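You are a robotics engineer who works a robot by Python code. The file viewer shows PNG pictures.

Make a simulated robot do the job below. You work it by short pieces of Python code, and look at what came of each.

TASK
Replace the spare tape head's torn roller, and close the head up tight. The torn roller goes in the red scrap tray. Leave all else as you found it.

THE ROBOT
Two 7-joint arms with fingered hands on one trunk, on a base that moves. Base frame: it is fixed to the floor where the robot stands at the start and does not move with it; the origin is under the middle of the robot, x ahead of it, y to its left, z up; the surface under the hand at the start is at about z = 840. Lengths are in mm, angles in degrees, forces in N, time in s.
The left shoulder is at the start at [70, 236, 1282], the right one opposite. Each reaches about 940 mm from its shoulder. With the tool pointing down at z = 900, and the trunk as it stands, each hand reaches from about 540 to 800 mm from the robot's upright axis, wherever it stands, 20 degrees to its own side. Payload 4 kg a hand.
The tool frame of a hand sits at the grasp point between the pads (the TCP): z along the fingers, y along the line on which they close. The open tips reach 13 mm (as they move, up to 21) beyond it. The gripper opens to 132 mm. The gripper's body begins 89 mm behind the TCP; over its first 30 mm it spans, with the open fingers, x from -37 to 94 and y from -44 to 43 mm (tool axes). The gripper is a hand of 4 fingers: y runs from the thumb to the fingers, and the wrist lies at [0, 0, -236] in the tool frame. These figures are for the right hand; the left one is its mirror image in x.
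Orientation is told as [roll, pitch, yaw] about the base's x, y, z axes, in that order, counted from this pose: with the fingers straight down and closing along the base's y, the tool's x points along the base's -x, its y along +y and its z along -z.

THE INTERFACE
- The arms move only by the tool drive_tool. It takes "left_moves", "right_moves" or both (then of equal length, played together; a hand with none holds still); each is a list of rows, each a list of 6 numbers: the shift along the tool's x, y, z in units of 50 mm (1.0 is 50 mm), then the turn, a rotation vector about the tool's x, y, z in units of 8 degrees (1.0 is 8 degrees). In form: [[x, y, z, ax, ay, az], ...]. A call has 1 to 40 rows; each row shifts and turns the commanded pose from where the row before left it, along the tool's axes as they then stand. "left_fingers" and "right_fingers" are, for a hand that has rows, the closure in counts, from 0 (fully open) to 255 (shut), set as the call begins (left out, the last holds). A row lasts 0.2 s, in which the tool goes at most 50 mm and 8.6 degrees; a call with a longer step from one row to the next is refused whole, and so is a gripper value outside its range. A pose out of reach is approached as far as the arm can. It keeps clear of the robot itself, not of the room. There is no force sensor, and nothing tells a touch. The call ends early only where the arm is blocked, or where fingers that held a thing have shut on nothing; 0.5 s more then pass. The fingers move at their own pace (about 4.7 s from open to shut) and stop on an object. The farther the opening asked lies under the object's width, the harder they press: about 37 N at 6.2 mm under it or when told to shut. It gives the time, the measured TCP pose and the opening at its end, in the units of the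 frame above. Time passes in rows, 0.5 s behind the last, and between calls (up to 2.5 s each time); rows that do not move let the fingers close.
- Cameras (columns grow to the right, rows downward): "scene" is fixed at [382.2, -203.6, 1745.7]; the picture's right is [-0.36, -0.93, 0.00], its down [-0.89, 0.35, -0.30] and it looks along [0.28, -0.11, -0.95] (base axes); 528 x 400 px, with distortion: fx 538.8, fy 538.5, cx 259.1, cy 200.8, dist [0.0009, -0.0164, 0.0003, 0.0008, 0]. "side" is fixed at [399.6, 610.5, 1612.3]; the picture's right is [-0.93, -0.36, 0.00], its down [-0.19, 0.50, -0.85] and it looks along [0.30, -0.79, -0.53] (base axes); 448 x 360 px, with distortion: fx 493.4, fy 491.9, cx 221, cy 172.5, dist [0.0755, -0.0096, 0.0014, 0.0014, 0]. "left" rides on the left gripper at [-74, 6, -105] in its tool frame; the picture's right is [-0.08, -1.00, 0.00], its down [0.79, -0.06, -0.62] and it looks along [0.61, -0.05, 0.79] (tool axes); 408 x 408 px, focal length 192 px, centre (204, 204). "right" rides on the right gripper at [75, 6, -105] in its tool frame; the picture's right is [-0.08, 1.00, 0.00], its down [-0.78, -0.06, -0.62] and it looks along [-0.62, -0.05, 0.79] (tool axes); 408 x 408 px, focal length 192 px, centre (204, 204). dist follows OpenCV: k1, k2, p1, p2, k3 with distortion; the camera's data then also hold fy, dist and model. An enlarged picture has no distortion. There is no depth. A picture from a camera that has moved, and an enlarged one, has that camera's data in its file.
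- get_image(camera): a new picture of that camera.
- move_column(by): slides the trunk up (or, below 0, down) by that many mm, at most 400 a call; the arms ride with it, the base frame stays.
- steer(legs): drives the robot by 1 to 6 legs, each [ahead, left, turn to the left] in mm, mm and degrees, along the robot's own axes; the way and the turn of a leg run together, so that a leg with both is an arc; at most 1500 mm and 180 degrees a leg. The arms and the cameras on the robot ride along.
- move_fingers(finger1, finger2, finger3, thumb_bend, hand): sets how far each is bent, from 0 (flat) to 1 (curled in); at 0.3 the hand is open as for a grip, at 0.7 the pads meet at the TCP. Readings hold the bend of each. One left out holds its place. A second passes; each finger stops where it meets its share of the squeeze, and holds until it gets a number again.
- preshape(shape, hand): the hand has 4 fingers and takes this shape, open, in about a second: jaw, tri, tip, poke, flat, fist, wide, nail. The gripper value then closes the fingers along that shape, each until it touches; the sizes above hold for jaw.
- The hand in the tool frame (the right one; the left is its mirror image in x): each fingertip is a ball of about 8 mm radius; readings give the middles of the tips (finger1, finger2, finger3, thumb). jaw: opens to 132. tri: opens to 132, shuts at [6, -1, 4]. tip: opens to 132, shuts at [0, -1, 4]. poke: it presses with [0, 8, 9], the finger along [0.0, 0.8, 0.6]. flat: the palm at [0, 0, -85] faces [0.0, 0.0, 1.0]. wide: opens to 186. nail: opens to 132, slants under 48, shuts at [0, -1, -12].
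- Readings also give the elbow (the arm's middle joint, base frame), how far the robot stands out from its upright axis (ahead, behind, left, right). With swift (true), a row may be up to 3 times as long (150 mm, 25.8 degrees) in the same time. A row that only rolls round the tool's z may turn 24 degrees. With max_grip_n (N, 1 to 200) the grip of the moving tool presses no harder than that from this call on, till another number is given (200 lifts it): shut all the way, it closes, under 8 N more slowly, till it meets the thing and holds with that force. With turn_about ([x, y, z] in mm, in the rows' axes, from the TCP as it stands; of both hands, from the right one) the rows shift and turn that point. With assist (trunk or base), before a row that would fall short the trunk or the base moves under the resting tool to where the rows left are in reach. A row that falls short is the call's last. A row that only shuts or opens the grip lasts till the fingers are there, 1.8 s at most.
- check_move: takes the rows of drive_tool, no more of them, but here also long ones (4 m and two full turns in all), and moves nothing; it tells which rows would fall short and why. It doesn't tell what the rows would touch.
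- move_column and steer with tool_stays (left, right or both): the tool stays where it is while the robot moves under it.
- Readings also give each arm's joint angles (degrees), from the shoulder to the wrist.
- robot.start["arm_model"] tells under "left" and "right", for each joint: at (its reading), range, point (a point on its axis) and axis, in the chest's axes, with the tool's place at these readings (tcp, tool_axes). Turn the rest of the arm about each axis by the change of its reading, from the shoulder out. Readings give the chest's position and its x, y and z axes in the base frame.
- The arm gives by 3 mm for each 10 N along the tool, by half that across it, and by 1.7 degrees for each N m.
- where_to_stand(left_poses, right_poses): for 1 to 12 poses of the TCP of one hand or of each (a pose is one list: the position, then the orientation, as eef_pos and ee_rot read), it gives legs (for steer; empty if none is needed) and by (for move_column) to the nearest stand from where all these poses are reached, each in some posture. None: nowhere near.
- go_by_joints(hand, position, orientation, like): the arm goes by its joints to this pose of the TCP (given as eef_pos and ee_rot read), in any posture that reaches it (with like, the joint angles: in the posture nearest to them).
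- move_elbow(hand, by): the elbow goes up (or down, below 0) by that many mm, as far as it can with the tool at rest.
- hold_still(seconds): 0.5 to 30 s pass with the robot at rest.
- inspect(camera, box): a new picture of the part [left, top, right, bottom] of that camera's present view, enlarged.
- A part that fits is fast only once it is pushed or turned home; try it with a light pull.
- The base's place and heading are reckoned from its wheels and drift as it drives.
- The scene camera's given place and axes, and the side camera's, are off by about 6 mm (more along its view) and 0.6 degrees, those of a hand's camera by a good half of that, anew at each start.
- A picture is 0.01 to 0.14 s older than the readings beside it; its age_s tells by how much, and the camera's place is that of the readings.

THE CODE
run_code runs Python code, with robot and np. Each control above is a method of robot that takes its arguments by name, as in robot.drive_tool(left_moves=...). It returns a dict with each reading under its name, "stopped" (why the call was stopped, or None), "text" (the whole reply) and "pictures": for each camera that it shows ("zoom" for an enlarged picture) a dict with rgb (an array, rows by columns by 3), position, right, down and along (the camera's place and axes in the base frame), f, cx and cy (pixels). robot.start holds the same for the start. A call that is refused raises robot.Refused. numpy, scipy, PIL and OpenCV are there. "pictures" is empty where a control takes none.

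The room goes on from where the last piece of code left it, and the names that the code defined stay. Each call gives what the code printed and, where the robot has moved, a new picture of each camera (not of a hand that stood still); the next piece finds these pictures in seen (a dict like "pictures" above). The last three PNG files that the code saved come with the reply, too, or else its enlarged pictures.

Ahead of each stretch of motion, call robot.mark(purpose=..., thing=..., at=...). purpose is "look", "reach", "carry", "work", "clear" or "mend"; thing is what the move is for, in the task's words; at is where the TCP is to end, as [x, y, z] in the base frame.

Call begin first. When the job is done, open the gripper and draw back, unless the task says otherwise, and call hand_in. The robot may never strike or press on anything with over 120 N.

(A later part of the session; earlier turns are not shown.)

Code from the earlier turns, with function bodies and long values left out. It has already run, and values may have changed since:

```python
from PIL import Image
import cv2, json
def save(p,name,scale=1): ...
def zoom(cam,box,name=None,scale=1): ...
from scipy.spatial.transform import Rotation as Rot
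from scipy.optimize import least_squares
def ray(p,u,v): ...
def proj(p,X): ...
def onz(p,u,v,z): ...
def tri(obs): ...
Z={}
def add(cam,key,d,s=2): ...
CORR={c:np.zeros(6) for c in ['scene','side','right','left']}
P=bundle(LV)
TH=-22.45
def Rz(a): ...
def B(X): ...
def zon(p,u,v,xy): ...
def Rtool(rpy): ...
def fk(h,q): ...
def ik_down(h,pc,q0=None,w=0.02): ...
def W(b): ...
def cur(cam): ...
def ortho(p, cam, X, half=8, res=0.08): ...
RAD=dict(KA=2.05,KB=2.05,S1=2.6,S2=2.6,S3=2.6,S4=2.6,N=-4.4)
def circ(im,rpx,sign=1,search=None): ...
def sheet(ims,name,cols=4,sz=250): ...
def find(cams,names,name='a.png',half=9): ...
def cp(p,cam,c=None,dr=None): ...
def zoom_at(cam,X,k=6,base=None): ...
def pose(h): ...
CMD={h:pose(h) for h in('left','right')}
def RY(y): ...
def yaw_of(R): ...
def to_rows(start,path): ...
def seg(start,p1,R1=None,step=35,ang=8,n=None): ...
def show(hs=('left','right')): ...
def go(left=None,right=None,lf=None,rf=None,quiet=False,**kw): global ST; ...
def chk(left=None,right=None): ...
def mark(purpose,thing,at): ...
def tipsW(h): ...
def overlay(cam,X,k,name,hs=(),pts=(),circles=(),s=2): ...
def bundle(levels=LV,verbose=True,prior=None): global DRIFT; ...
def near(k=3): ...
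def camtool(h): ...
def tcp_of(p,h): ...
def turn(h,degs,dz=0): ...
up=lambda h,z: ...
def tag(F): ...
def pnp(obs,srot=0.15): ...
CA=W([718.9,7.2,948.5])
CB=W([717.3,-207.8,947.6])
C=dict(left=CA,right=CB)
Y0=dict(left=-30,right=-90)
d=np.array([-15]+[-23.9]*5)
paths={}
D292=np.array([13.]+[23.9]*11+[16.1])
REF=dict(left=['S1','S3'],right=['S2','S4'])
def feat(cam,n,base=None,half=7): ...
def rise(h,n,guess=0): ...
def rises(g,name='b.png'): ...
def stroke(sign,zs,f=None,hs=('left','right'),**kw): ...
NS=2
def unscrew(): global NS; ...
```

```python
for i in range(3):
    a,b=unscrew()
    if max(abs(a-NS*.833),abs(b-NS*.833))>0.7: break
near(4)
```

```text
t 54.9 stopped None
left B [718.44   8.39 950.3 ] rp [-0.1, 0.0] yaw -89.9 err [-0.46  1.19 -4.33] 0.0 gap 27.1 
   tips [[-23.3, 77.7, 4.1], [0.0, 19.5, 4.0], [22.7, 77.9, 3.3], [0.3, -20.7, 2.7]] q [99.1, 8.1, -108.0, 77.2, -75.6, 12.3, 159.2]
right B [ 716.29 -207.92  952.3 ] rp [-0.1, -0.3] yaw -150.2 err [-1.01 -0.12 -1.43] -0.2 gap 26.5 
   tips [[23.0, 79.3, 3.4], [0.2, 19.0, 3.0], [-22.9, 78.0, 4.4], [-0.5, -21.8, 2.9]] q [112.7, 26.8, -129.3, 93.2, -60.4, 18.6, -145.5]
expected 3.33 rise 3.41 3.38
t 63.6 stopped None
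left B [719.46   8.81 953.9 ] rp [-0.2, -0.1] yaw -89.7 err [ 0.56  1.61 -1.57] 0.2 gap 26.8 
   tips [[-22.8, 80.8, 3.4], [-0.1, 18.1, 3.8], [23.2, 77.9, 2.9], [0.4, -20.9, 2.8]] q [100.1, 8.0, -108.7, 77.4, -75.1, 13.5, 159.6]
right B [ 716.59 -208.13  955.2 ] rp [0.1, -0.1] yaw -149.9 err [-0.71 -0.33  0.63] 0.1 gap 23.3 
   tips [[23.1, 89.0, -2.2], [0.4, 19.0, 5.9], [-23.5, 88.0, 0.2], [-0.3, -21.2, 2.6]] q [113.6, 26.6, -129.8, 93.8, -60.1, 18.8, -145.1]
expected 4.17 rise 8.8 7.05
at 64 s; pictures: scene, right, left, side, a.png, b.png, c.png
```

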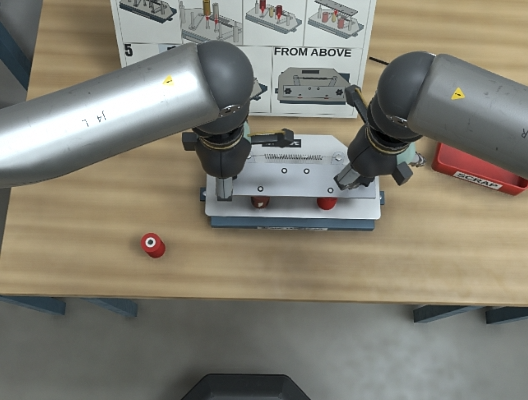

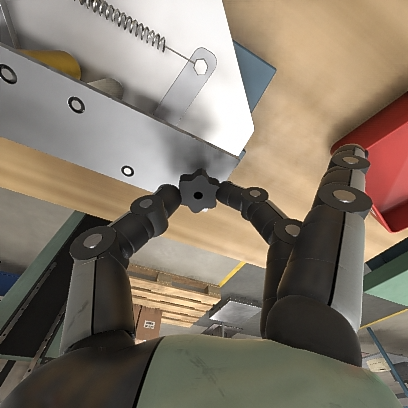

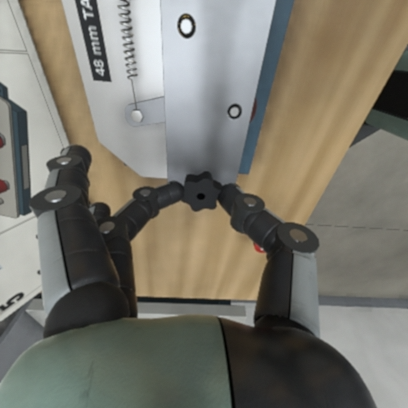

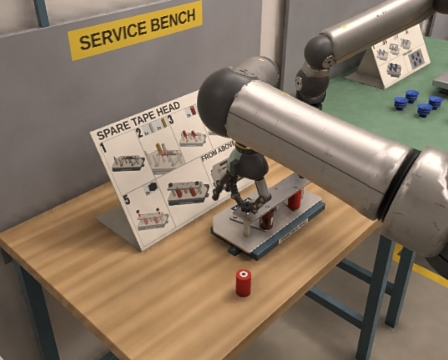

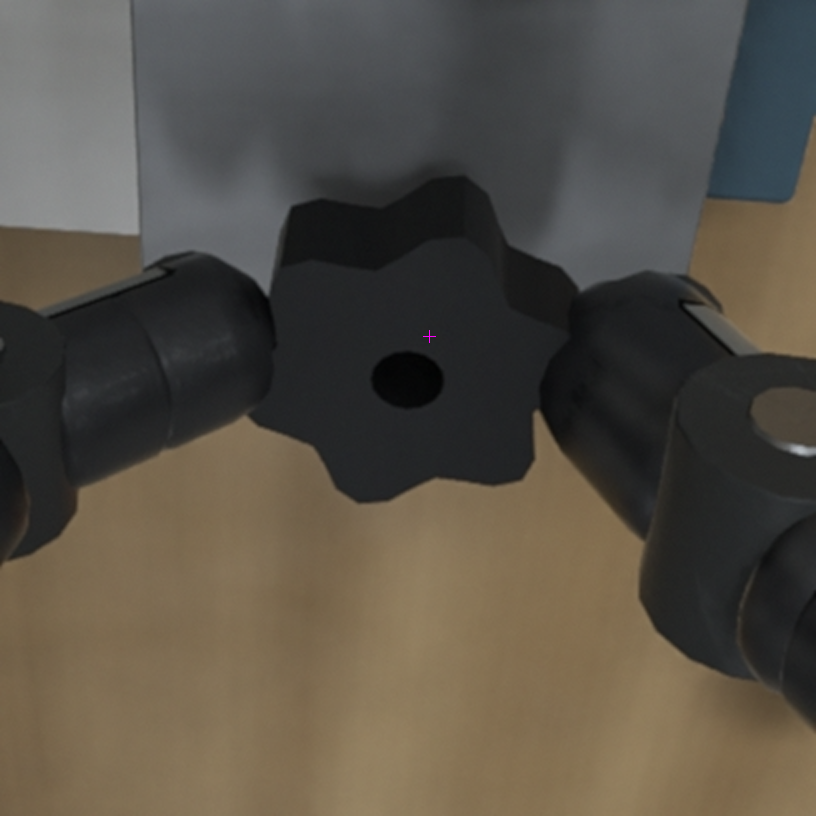

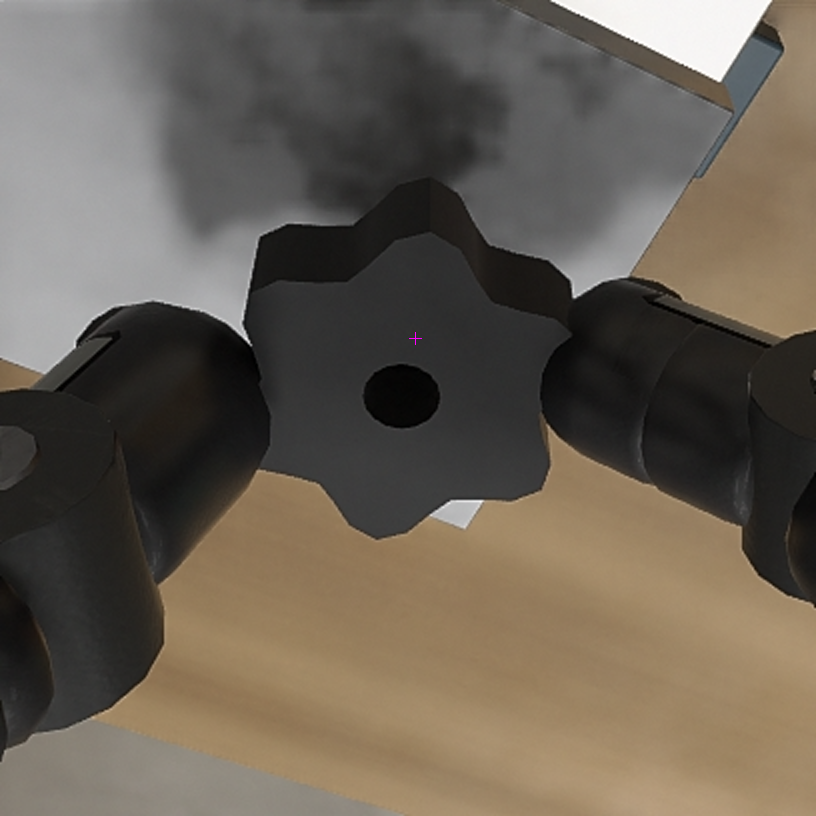

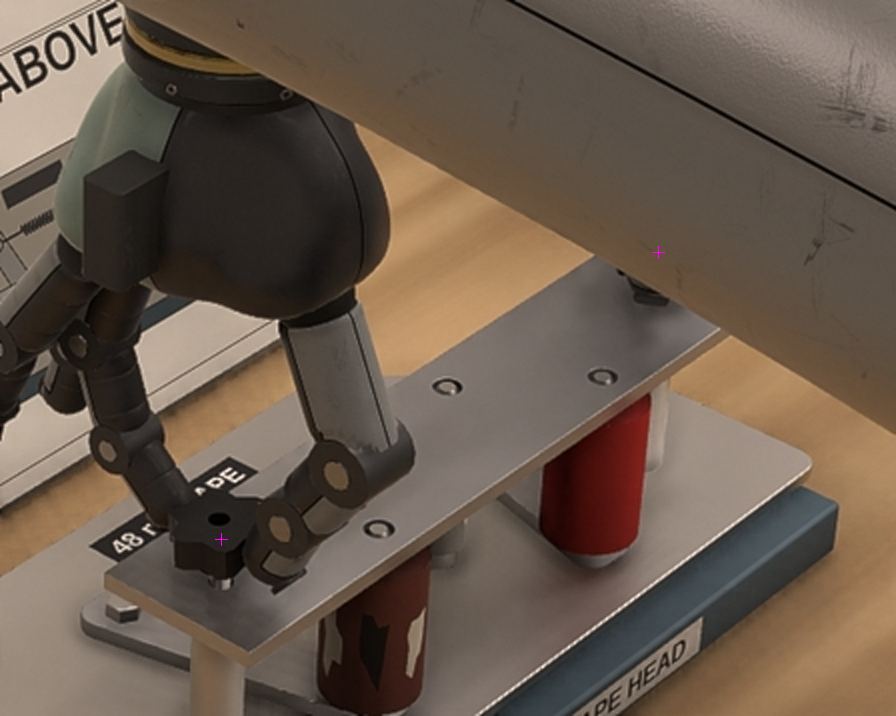

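```python
mark('carry','knobs of the tape head',W([640,-335,858]))
go(left=seg(CMD['left'],CA+[0,0,30],n=4),right=seg(CMD['right'],CB+[0,0,30],n=4))
near(4)
Z['kl']=zoom_at('left',pose('left')[0],6);Z['kr']=zoom_at('right',pose('right')[0],6)
```

```text
t 65.0 stopped None
left B [718.99   7.86 976.3 ] rp [-0.2, -0.1] yaw -90.0 err [ 0.09  0.66 -2.2 ] -0.1 gap 26.7 
   tips [[-22.8, 80.8, 3.4], [-0.1, 18.1, 3.8], [23.2, 77.9, 2.9], [0.4, -20.9, 2.8]] q [104.2, 7.6, -111.1, 78.8, -73.7, 17.4, 161.0]
right B [ 717.43 -208.86  978.2 ] rp [0.0, -0.1] yaw -150.0 err [ 0.13 -1.06  0.6 ] 0.0 gap 23.3 
   tips [[23.1, 89.0, -2.2], [0.4, 19.0, 5.9], [-23.5, 88.0, 0.2], [-0.3, -21.2, 2.6]] q [115.9, 26.9, -129.1, 94.2, -61.8, 20.8, -145.3]
at 65 s; pictures: scene, right, left, side, a.png, b.png, c.png
```

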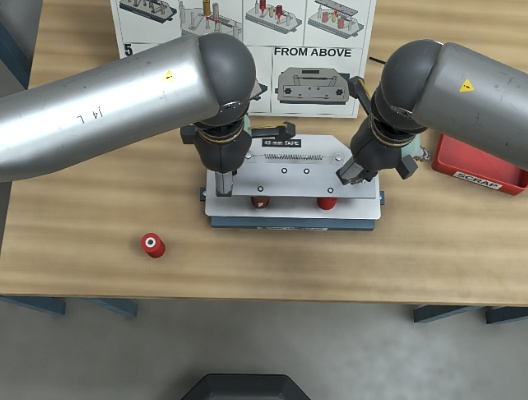

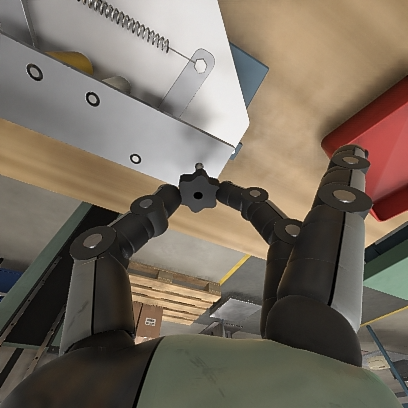

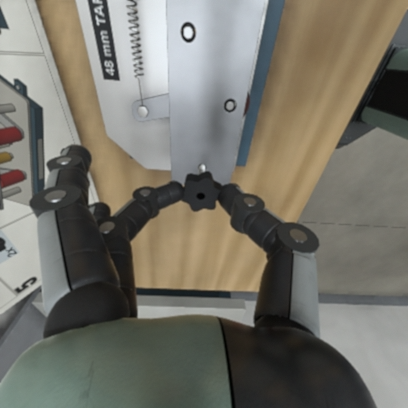

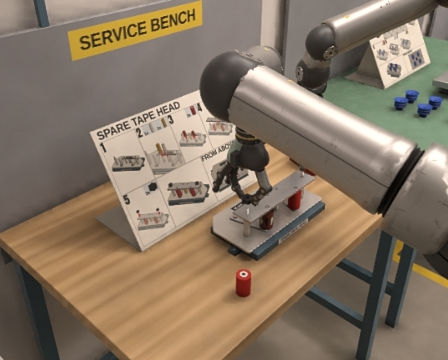

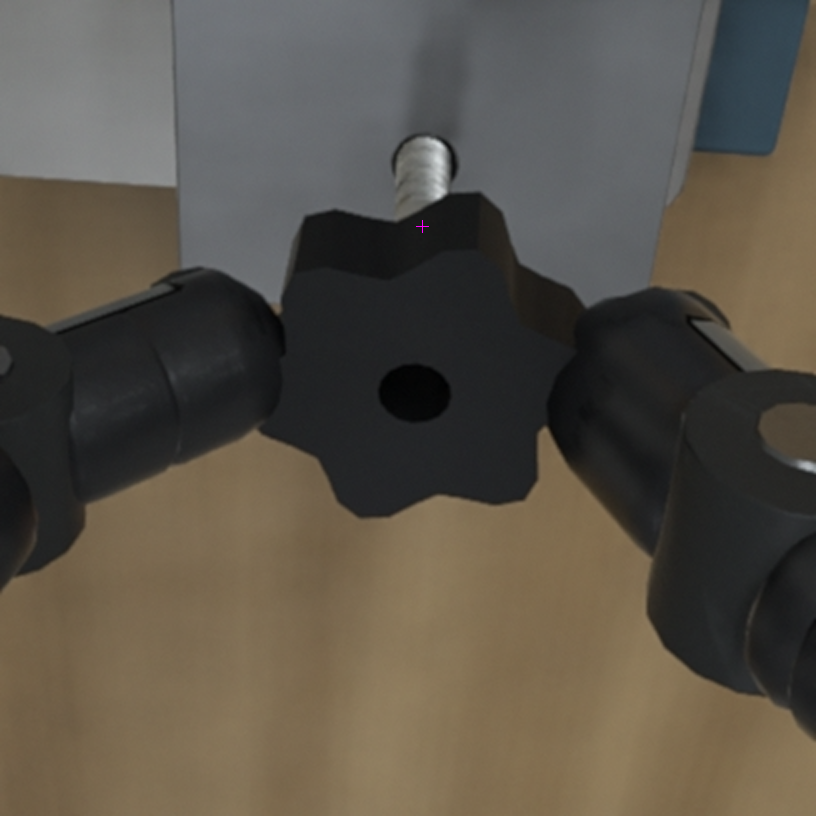

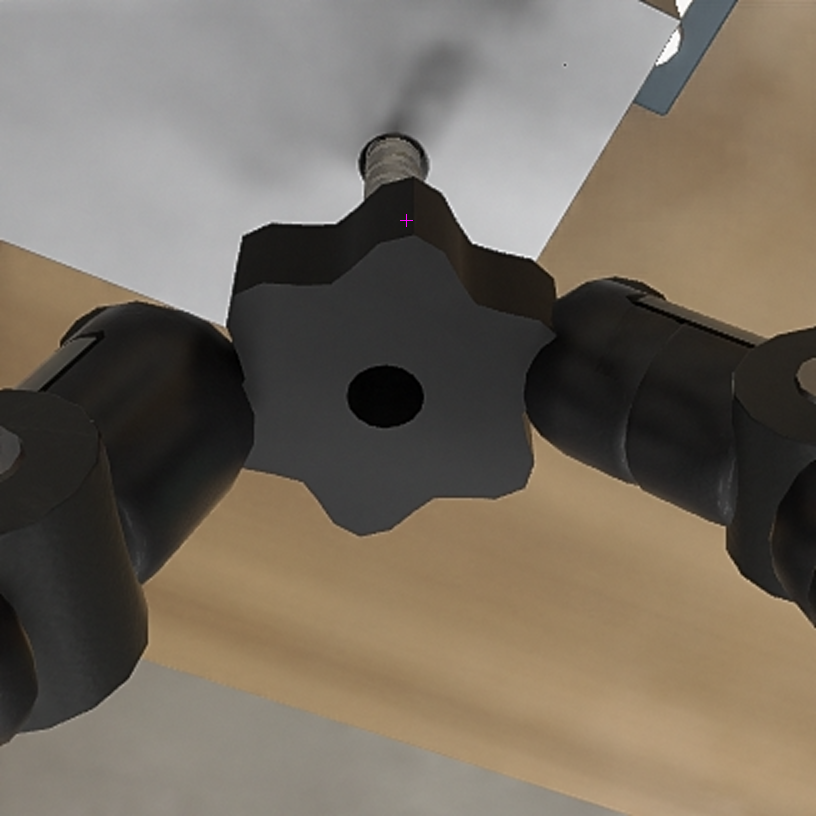

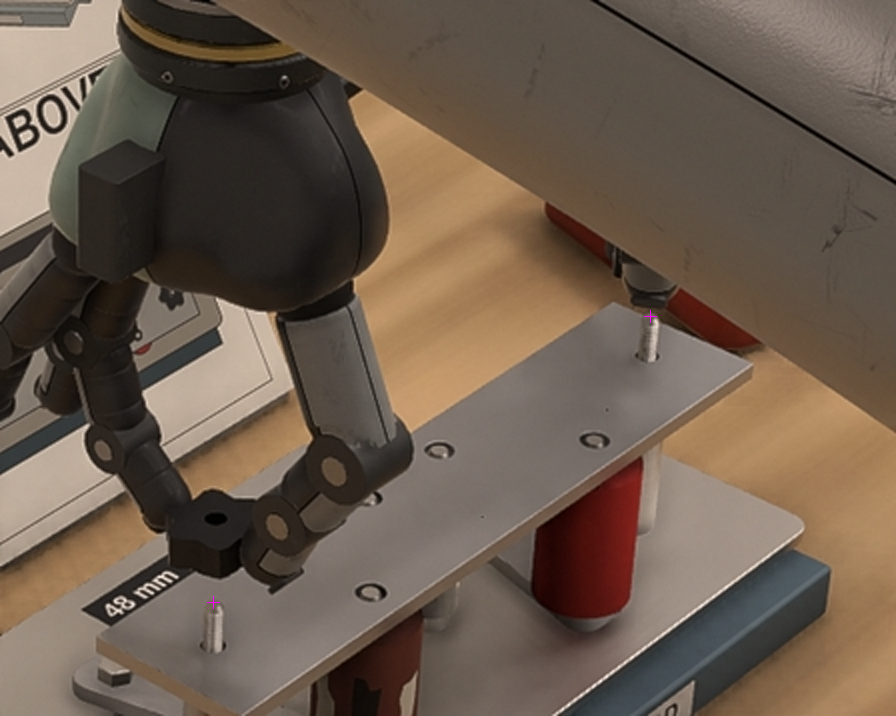

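```python
def bez(start,ctrl,R1=None,n=None,step=32,ang=8,rot=(0,1),dyaw=None):
    p0,Ra=start;pts=np.array([p0]+[np.asarray(c,float) for c in ctrl]);t=np.linspace(0,1,400)[:,None,None]
    a=np.repeat(pts[None],400,0)
    while a.shape[1]>1: a=a[:,:-1]*(1-t)+a[:,1:]*t
    a=a[:,0];s=np.r_[0,np.cumsum(np.linalg.norm(np.diff(a,axis=0),axis=1))]
    R1=Ra if R1 is None else R1
    rv=Rot.from_matrix(Ra.T@R1).as_rotvec() if dyaw is None else Ra.T@np.radians([0,0,dyaw])
    n=n or int(np.ceil(max(s[-1]/step+1,np.degrees(np.linalg.norm(rv))/ang/(rot[1]-rot[0]))))
    w=np.ones(n);
    if n>2: w[0]=w[-1]=.5
    u=np.cumsum(w)/w.sum();out=[]
    for k,x in enumerate(u):
        r=np.clip(((k+1)/n-rot[0])/(rot[1]-rot[0]),0,1)
        out.append((np.array([np.interp(x*s[-1],s,a[:,i]) for i in range(3)]),Ra@Rot.from_rotvec(rv*r).as_matrix()))
    if dyaw is not None and R1 is not Ra: out[-1]=(out[-1][0],R1)
    return out
DA=W([720,190,857.0]);DB=W([640,-335,857.5])
pl=bez(CMD['left'],[[*DA[:2],985],[*DA[:2],960],DA+[0,0,8]],RY(-90),n=10)
pr=bez(CMD['right'],[[*DB[:2],985],[*DB[:2],975],DB+[0,0,8]],RY(-150),n=10)
pl+=seg(pl[-1],DA,n=3);pr+=seg(pr[-1],DB,n=3)
chk(pl,pr)
go(left=pl,right=pr)
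overlay('left',pose('left')[0],4,'a.png');overlay('right',pose('right')[0],4,'b.png');overlay('side',pose('left')[0],6,'c.png');
```

```text
every row is in reach
left fingertips at the last pose, as now bent (base frame): [[803.0, -151.0, 853.0], [756.0, -106.0, 852.0], [819.0, -108.0, 852.0], [719.0, -91.0, 853.0]]
right fingertips at the last pose, as now bent (base frame): [[498.0, -639.0, 860.0], [466.0, -573.0, 853.0], [452.0, -644.0, 858.0], [461.0, -533.0, 855.0]]
t 68.1 stopped None
left B [720.43 190.56 856.7 ] rp [-0.2, -0.1] yaw -90.0 err [ 0.43  0.56 -0.3 ] -0.1 gap 26.3 
   tips [[-23.5, 78.5, 3.2], [-0.1, 18.1, 3.8], [23.2, 77.9, 2.9], [0.4, -20.9, 2.8]] q [95.2, 29.2, -120.1, 84.9, -62.8, 6.9, 146.0]
right B [ 639.74 -336.39  857.6 ] rp [0.0, -0.1] yaw -150.0 err [-0.26 -1.39  0.1 ] 0.0 gap 23.3 
   tips [[23.4, 83.1, 2.1], [0.0, 20.7, 4.8], [-22.9, 81.5, 1.8], [1.0, -20.2, 3.0]] q [101.9, 50.1, -128.1, 103.3, -60.3, 0.9, -159.0]
at 68 s; pictures: scene, right, left, side, a.png, b.png, c.png
```

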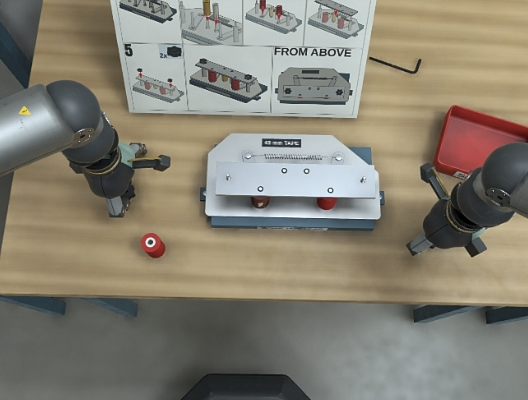

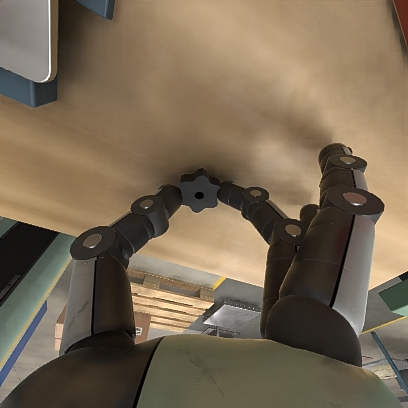

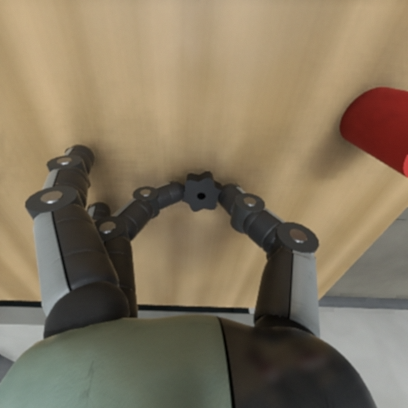

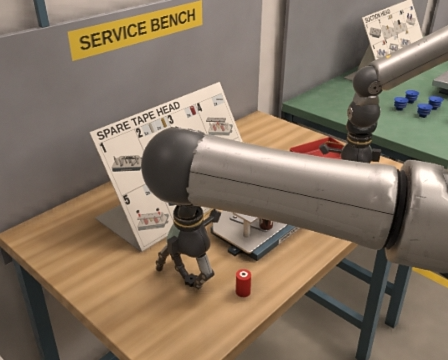

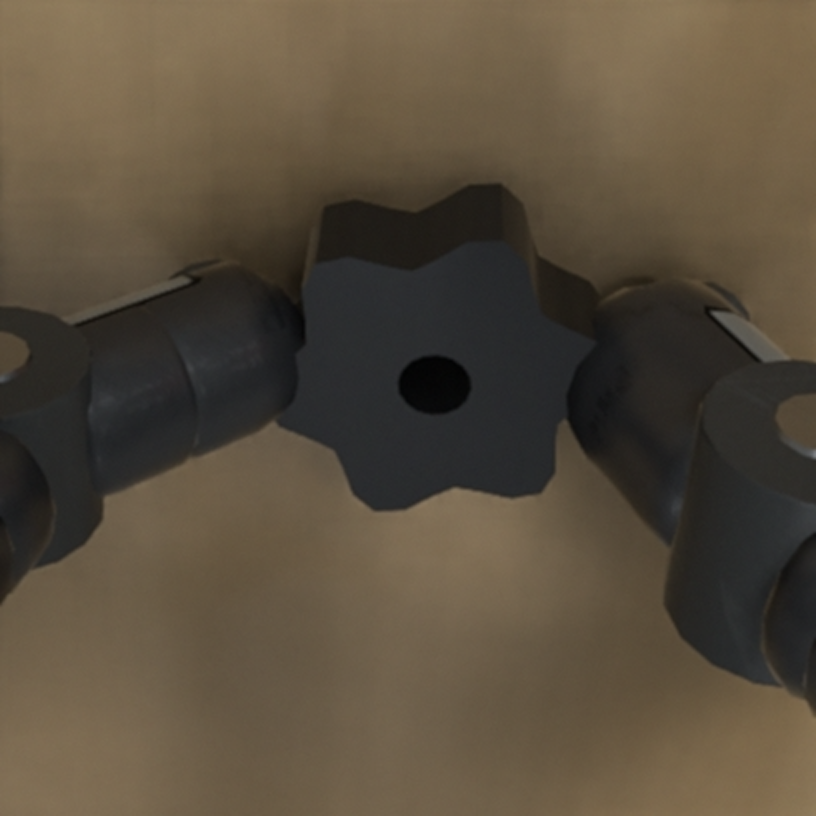

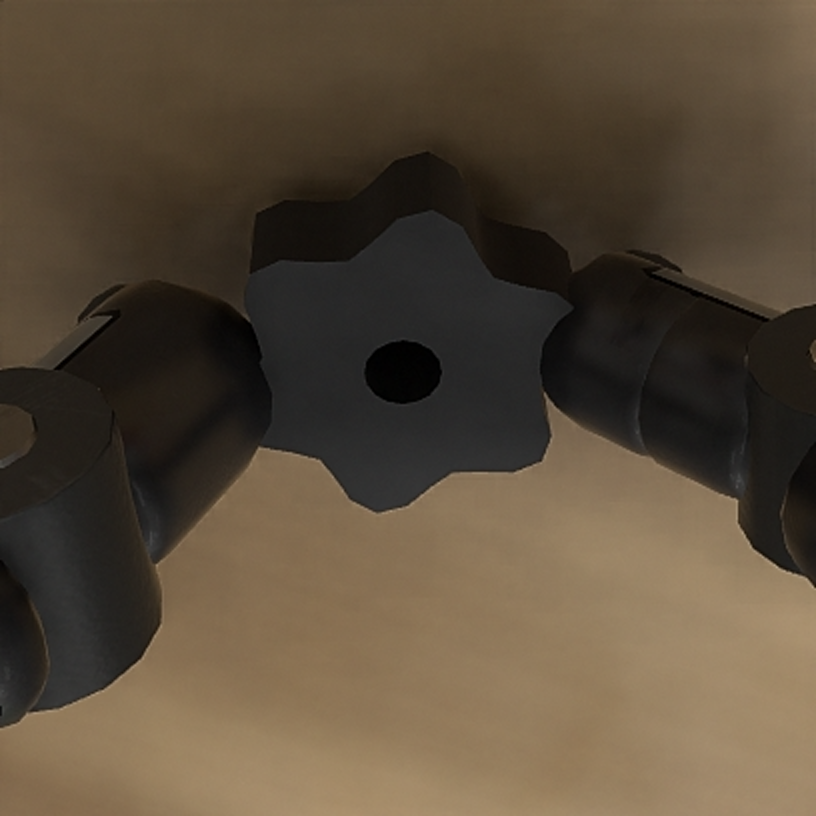

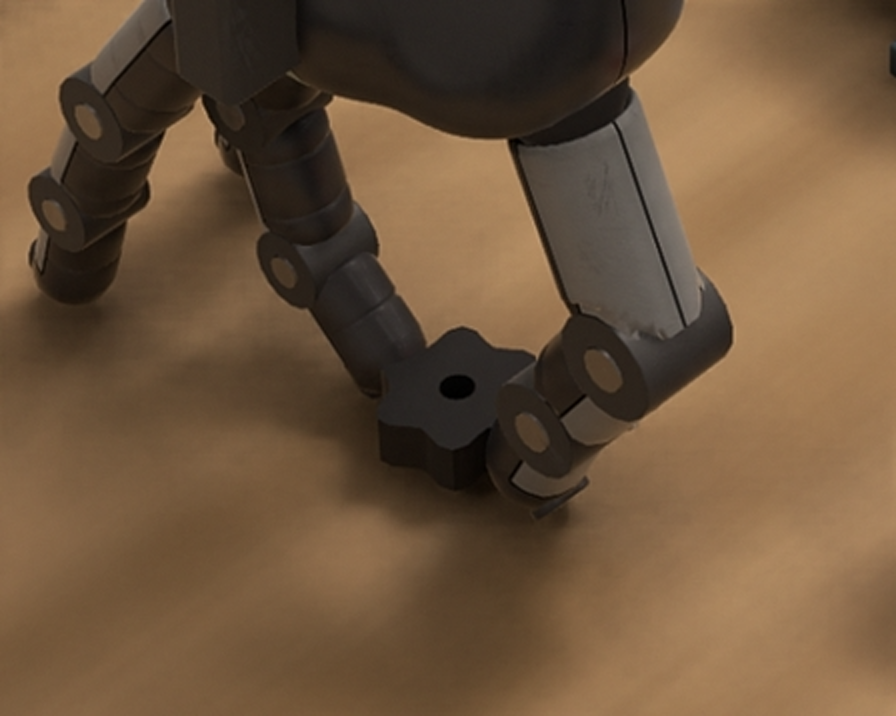

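```python
mark('clear','knobs of the tape head',DB+[0,0,25])
go(left=[CMD['left']]+seg(CMD['left'],DA+[0,0,25],n=2),right=[CMD['right']]+seg(CMD['right'],DB+[0,0,25],n=2),lf=165,rf=165)
Z['dA']=overlay('left',DA-[0,0,3],4,'a.png');Z['dB']=overlay('right',DB-[0,0,3],4,'b.png')
PC=(P['KA']+P['KB'])/2;GP=np.r_[(PC+W([.6,-.7,0]))[:2],933.3]
pl=bez(CMD['left'],[[*DA[:2],1000],W([720,100,1010]),GP+[0,0,45]],RY(-90.3))
chk(pl)
```

```text
t 70.3 stopped None
left B [720.03 191.8  879.6 ] rp [-0.2, -0.1] yaw -90.0 err [ 0.03  1.8  -2.4 ] -0.1 gap 45.5 
   tips [[-23.0, 101.2, -11.6], [0.0, 31.1, 6.0], [22.5, 100.4, -10.6], [-0.3, -33.1, 4.0]] q [97.5, 30.3, -118.9, 86.8, -65.1, 7.8, 146.4]
right B [ 640.27 -333.47  882.8 ] rp [0.0, -0.1] yaw -150.0 err [0.27 1.53 0.3 ] 0.0 gap 47.6 
   tips [[23.1, 102.1, -11.5], [0.3, 30.7, 5.3], [-23.1, 100.5, -10.1], [-0.1, -32.6, 3.4]] q [104.8, 51.1, -127.0, 105.2, -63.2, 2.3, -158.2]
every row is in reach
left fingertips at the last pose, as now bent (base frame): [[710.0, -428.0, 988.0], [654.0, -379.0, 971.0], [726.0, -385.0, 987.0], [594.0, -355.0, 974.0]]
at 70 s; pictures: scene, right, left, side, a.png, b.png
```

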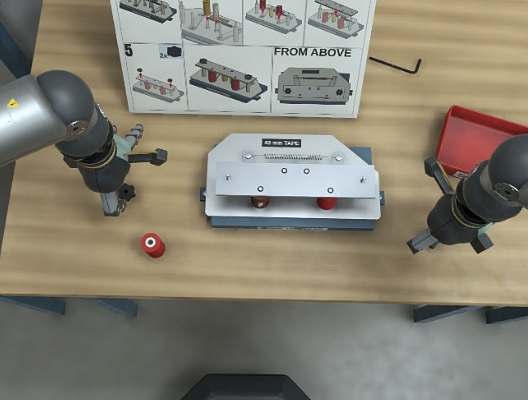

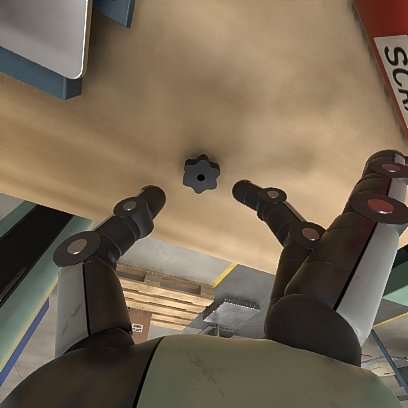

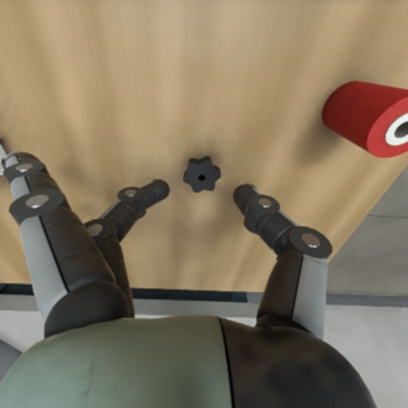

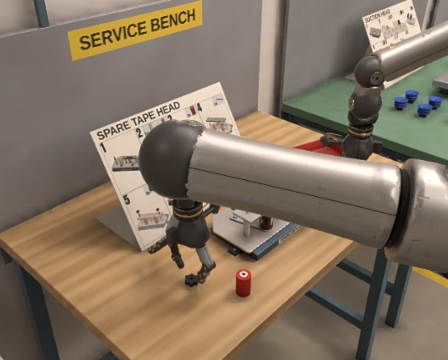

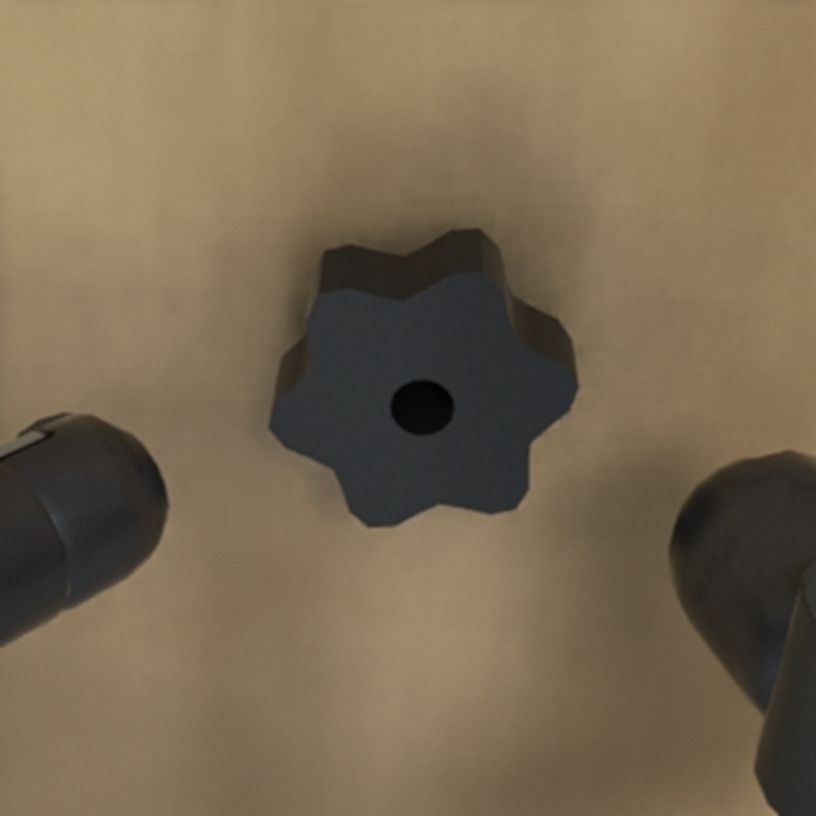

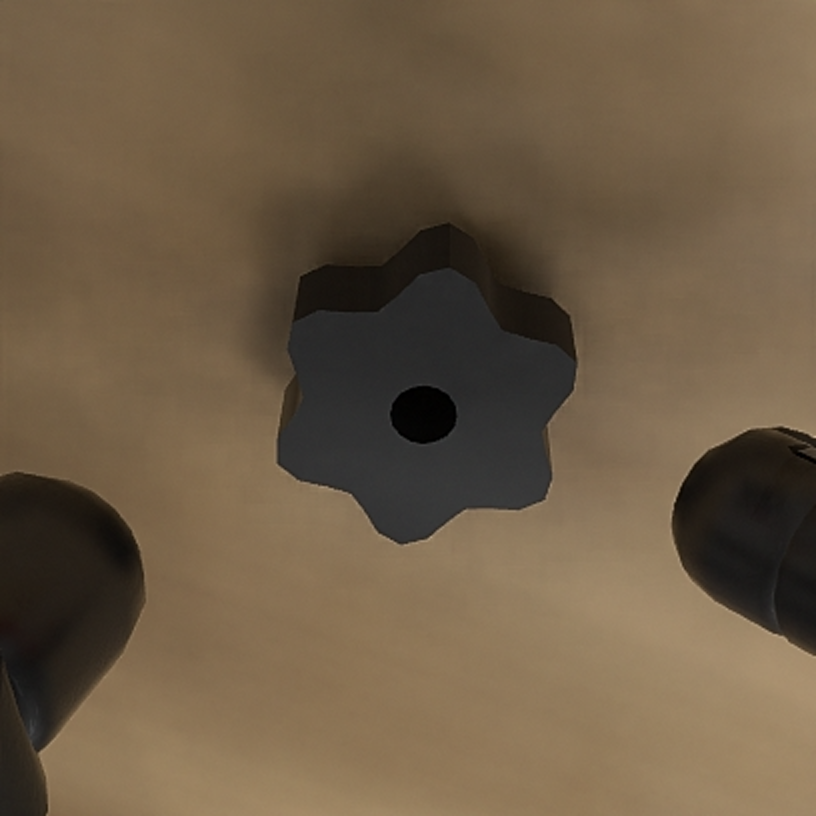

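```python
mark('reach','cover plate of the tape head',GP)
ST=robot.preshape(shape='jaw',hand='left')
pl=bez(CMD['left'],[[*DA[:2],1010],W([720,20,1030]),GP+[0,0,90],GP+[0,0,28]],RY(-90.3),step=38)
print([B(p).round(0).tolist() for p,_ in pl])
go(left=pl,lf=110)
def true_tcp(h,names,thr=20,verbose=True):
    base=cur(h);fs=[feat(h,n,base) for n in names];g=[f[0] for f in fs if f and f[2]>thr]
    c=pnp(g);t,R=tcp_of(g[0][1],h);M=g[0][1]['_M'];dR=Rot.from_rotvec(M@np.radians(c[3:])).as_matrix()
    o=g[0][1]['position'];t2=o+M@c[:3]+dR@(t-o)
    if verbose: print(h,[(f[0][2],B(f[1])[:2].round(1).tolist(),int(f[2])) for f in fs if f],'\n  true',B(t2),'true-cmd',B(t2-CMD[h][0]),'yaw',round(yaw_of(dR@R),2))
    return t2,dR@R,c
tt=true_tcp('left',['S1','S2','S3','S4','KA']);print(B(PC))
```

```text
[[720.0, 189.0, 899.0], [720.0, 178.0, 932.0], [720.0, 157.0, 960.0], [720.0, 130.0, 980.0], [720.0, 98.0, 995.0], [720.0, 65.0, 1005.0], [719.0, 31.0, 1010.0], [719.0, -4.0, 1012.0], [719.0, -38.0, 1009.0], [718.0, -71.0, 1000.0], [718.0, -97.0, 978.0], [718.0, -101.0, 961.0]]
t 74.2 stopped None
left B [ 718.89 -101.89  960.6 ] rp [-0.2, 0.0] yaw -90.0 err [ 1.09 -0.75 -0.7 ] 0.2 gap 75.9 
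   tips [[-22.8, 44.5, 4.8], [0.2, 45.0, 6.0], [22.8, 45.6, 5.8], [-1.3, -47.2, 3.9]] q [102.0, -10.9, -114.4, 60.6, -72.0, 23.2, 162.6]
left [('S1', [-0.6, 1.8], 41), ('S2', [-0.7, 0.9], 77), ('S3', [-0.3, 1.6], 68), ('S4', [-0.3, 1.3], 41), ('KA', [-0.4, 2.2], 23)] 
  true [ 716.86 -101.83  960.58] true-cmd [-0.94 -0.69 -0.72] yaw -90.05
[ 717.2  -100.44  944.4 ]
at 74 s; pictures: scene, left, side, 262_zoom.png, 263_zoom.png, 264_zoom.png
```

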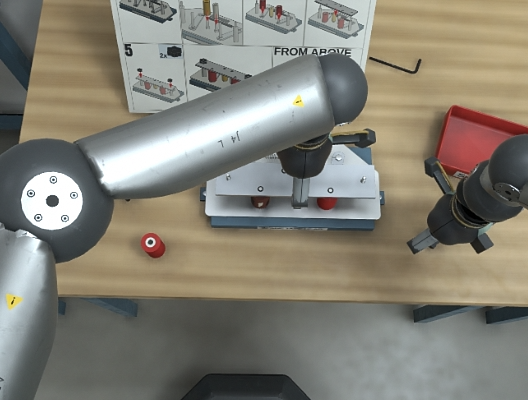

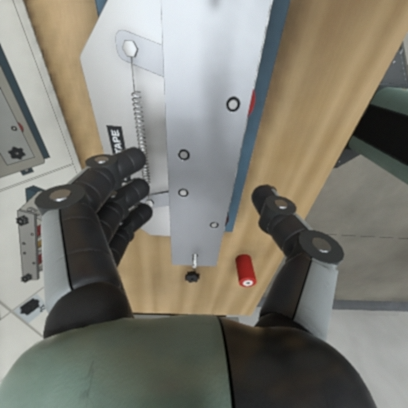

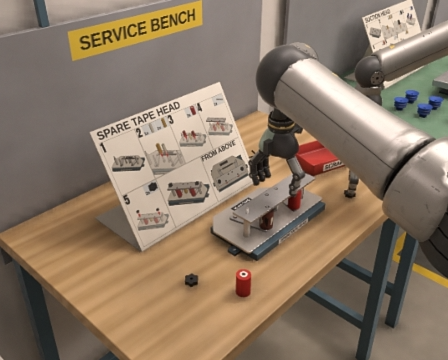

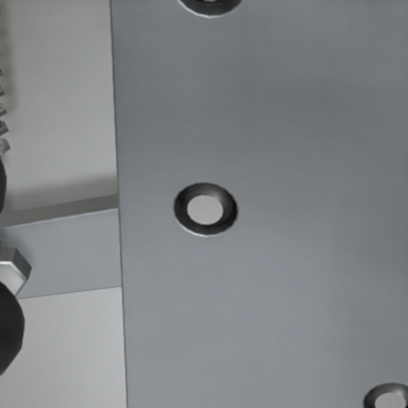

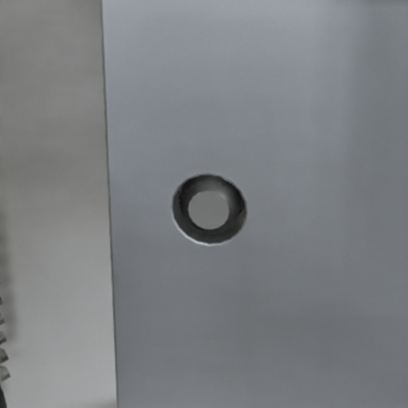

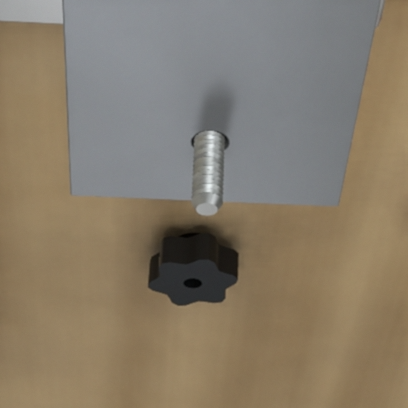

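```python
GP=W([719.0,-99.8,932.6]);RP=RY(-90.45)
go(left=seg(CMD['left'],GP,RP,n=3))
tt=true_tcp('left',['S1','S2','S3','S4','KA'])
go(left=[CMD['left']]*2,lf=175,max_grip_n=30)
tt=true_tcp('left',['S1','S2','S3','S4','KA'])
overlay('left',PC-[0,0,15],2.2,'a.png');overlay('side',PC-[0,0,15],4,'b.png');overlay('right',PC-[0,0,15],3,'c.png') if 0 else None
```

```text
t 75.2 stopped None
left B [718.3  -98.89 932.3 ] rp [-0.1, 0.0] yaw -90.4 err [-0.7   0.91 -0.3 ] 0.0 gap 76.0 
   tips [[-22.8, 44.5, 4.8], [0.2, 45.0, 6.0], [22.8, 45.6, 5.8], [-1.3, -47.2, 3.9]] q [98.8, -11.1, -115.5, 59.7, -70.2, 20.9, 162.0]
left [('S1', [-0.8, 2.6], 31), ('S2', [-0.7, 0.9], 73), ('S3', [-0.2, 2.0], 73), ('S4', [-0.2, 1.5], 42), ('KA', [-0.5, 3.8], 39)] 
  true [ 718.01 -100.29  930.74] true-cmd [-0.99 -0.49 -1.86] yaw -90.4
t 77.4 stopped None
left B [719.03 -98.81 933.4 ] rp [0.0, 0.0] yaw -90.4 err [0.03 0.99 0.8 ] 0.0 gap 49.8 
   tips [[-23.1, 32.9, 5.5], [0.5, 33.8, 5.5], [23.5, 33.1, 5.2], [0.4, -35.2, 3.0]] q [99.0, -11.0, -115.4, 59.9, -70.2, 20.8, 162.2]
left [('S1', [0.1, -1.1], 47), ('S2', [-0.1, -0.1], 95), ('S3', [-0.2, -0.8], 84), ('S4', [-0.3, -0.5], 59), ('KA', [0.0, -1.8], 38)] 
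  true [ 717.82 -100.78  932.01] true-cmd [-1.18 -0.98 -0.59] yaw -90.38
at 77 s; pictures: scene, left, side, a.png, b.png
```

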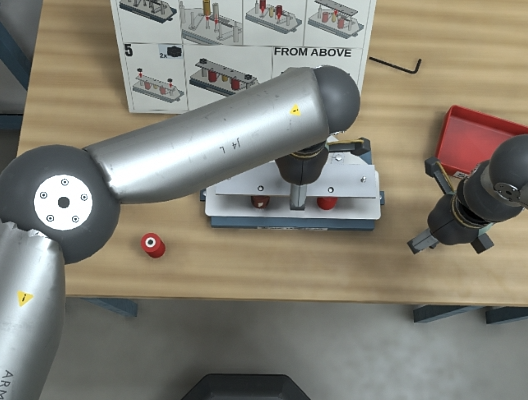

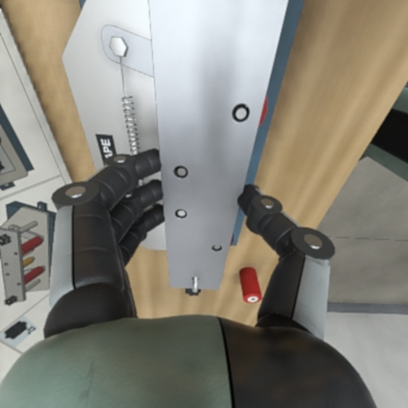

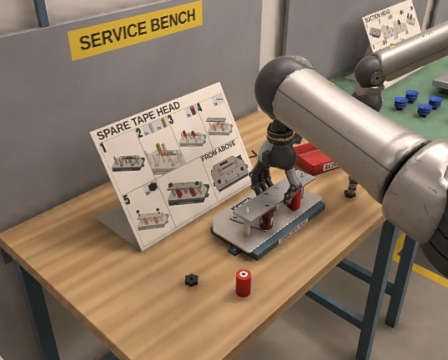

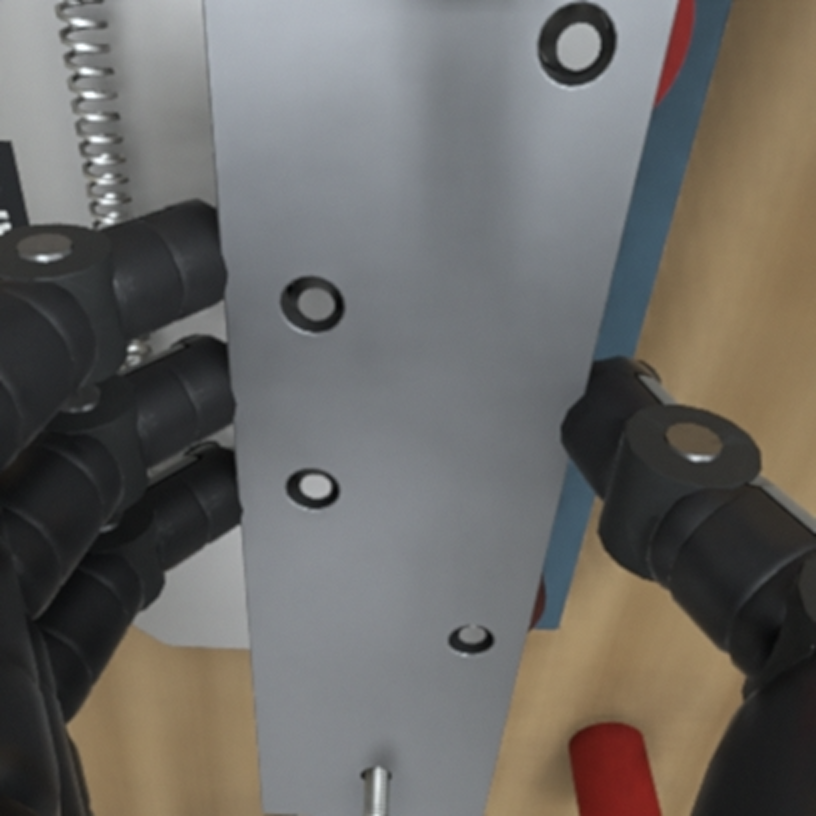

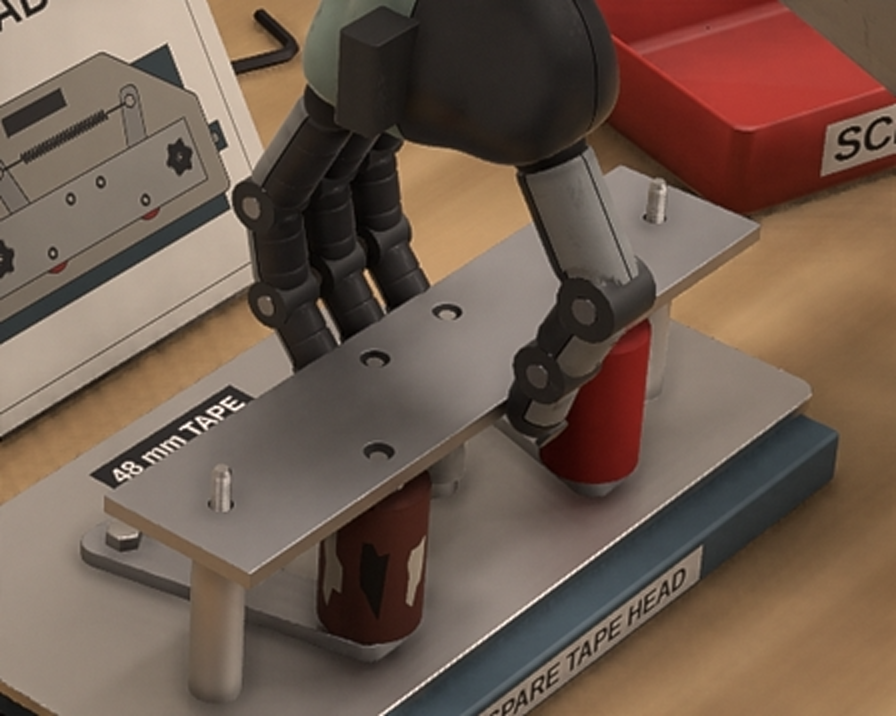

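```python
mark('carry','cover plate of the tape head',W([720,330,1000]))
go(left=seg(CMD['left'],GP+[0,0,9],n=3))
# plate model: origin at the middle of its top face when seated
PO=np.r_[PC[:2],929.25];PR0=Rz(TH-0.29)
HOLE={n:(np.r_[(PR0.T@(P[n]-PO))[:2],0],4.8 if n[0]=='S' else 3.7) for n in['KA','KB','S1','S2','S3','S4']}
print(HOLE)
def plate_T(x): return PO+PR0@x[:3],PR0@Rot.from_rotvec(np.radians(x[3:])).as_matrix()
def plate_curves():
    cs={}
    th=np.linspace(0,2*np.pi,40,endpoint=False)
    for n,(c,r) in HOLE.items(): cs[n]=c+r*np.c_[np.cos(th),np.sin(th),0*th]
    return cs
def draw_plate(cam,p,x,c=None,s=2):
    q=cp(p,cam,c);im=cv2.resize(np.asarray(p['rgb']).astype(np.uint8),None,fx=s,fy=s,interpolation=cv2.INTER_CUBIC);t,R=plate_T(x)
    cs=list(plate_curves().values())+[np.array([[27.8,128,0],[27.8,-128,0],[-27.8,-128,0],[-27.8,128,0.]])]
    for k in cs: cv2.polylines(im,[np.round((proj(q,t+k@R.T)*s-.5)*16).astype(np.int32)],True,(0,255,0),1,cv2.LINE_AA,4)
    return im
def plate_fit(x0,spec,cc={},name='c.png',half=9):
    x=np.array(x0,float);pics={}
    for cam,ns in spec.items():
        base=cur(cam);t,R=plate_T(x)
        for n in ns: pics[cam,n]=zoom_at(cam,t+R@HOLE[n][0],6,base)
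    for it in range(2):
        t,R=plate_T(x);ob=[];ims=[]
        for (cam,n),p in pics.items():
            if p is None: continue
            c=CORR[cam]+cc.get(cam,0);q=cp(p,cam,c);res=.06;N=int(2*half/res);g=(np.arange(N)+.5)*res-half
            cl,rw=np.meshgrid(g,g);pts=t+(HOLE[n][0]+np.stack([-rw,-cl,0*rw],-1))@R.T;uv=proj(q,pts)-.5
            im=cv2.remap(np.asarray(p['rgb']).astype(np.uint8),uv[...,0].astype('f4'),uv[...,1].astype('f4'),cv2.INTER_LINEAR)
            j,i,s=circ(np.minimum(im,np.median(im,axis=(0,1)).astype(np.uint8)),HOLE[n][1]/res,-1)
            cv2.circle(im,(int(j),int(i)),int(HOLE[n][1]/res),(0,255,0),1);cv2.putText(im,f'{cam} {n} {s:.0f}',(3,22),0,0.7,(255,255,0),2);ims.append(im)
            if s>6: ob.append((q,n,uv[i,j]+.5))
        def r(x):
            t,R=plate_T(x);o=list((x-x0)/[5,5,5,5,3,2])
            for q,n,uv in ob:
                X=t+R@HOLE[n][0];o+=list((proj(q,X)-uv)*np.linalg.norm(X-q['position'])/q['f']/.1)
            return o
        s=least_squares(r,x,loss='soft_l1');x=s.x
    sheet(ims,name);print('plate [ahead,left,up, rot ahead,left,up]',x,'res',np.hypot(*s.fun[6:].reshape(-1,2).T).round(1));return x
t,R,c=true_tcp('left',['KA'])
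x=plate_fit([0,0,9.5,0,-1.5,0],dict(side=['S1','S3','S4'],scene=['S1','S2']))
Image.fromarray(draw_plate('side',zoom_at('side',PO,4),x)).save('a.png');Image.fromarray(draw_plate('left',zoom_at('left',PO+[0,0,9],2),x)).save('b.png')
```

```text
t 78.4 stopped None
left B [719.04 -99.89 940.8 ] rp [0.0, 0.0] yaw -90.4 err [ 0.04 -0.09 -0.8 ] 0.0 gap 49.8 
   tips [[-23.1, 32.9, 5.5], [0.5, 33.8, 5.5], [23.5, 33.1, 5.2], [0.4, -35.2, 3.0]] q [99.8, -10.9, -114.8, 60.0, -71.0, 21.3, 162.0]
{'KA': (array([ -0.  , 108.27,   0.  ]), 3.7), 'KB': (array([   0.  , -108.27,    0.  ]), 3.7), 'S1': (array([-17.03,  56.16,   0.  ]), 4.8), 'S2': (array([-17.07, -56.13,   0.  ]), 4.8), 'S3': (array([15.02, 18.06,  0.  ]), 4.8), 'S4': (array([ 15.03, -18.03,   0.  ]), 4.8)}
Traceback (most recent call last):
  File "code38", line 40, in <module>
    t,R,c=true_tcp('left',['KA'])
          ~~~~~~~~^^^^^^^^^^^^^^^
  File "code36", line 8, in true_tcp
    c=pnp(g);t,R=tcp_of(g[0][1],h);M=g[0][1]['_M'];dR=Rot.from_rotvec(M@np.radians(c[3:])).as_matrix()
  File "code28", line 6, in pnp
    cam=obs[0][0]
        ~~~^^^
IndexError: list index out of range
at 78 s; pictures: scene, left, side, 287_zoom.png
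```

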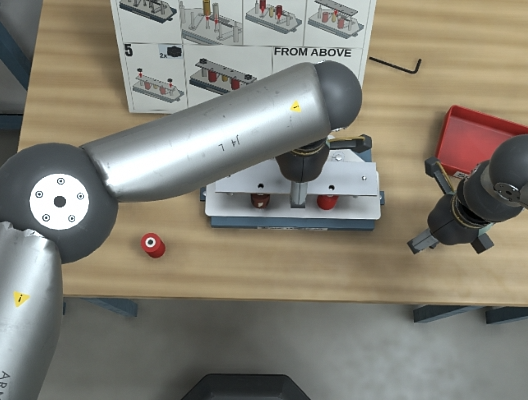

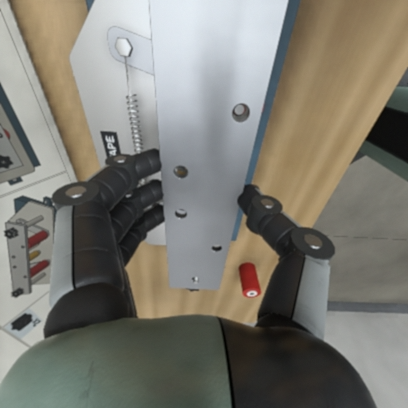

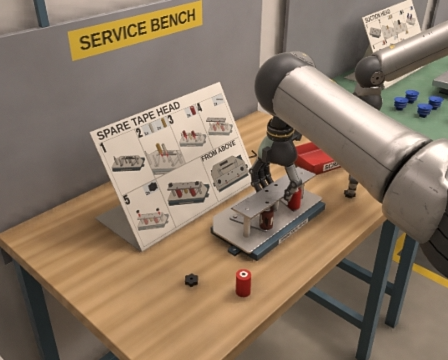

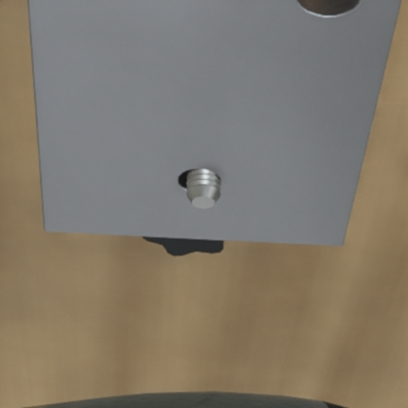

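```python
x=plate_fit([0,0,9.5,0,-1.5,0],dict(side=['S1','S3','S4'],scene=['S1','S2']))
Z['pl9']=zoom('left',[150,90,270,300])
Image.fromarray(draw_plate('side',zoom_at('side',PO,4),x)).save('a.png');Image.fromarray(draw_plate('left',Z['pl9'],x)).save('b.png')
```

```text
plate [ahead,left,up, rot ahead,left,up] [ 1.   -0.48 10.25  0.47  0.61 -0.01] res [0.3 1.2 0.5 0.6 0.2]
at 78 s; pictures: c.png, a.png, b.png
```

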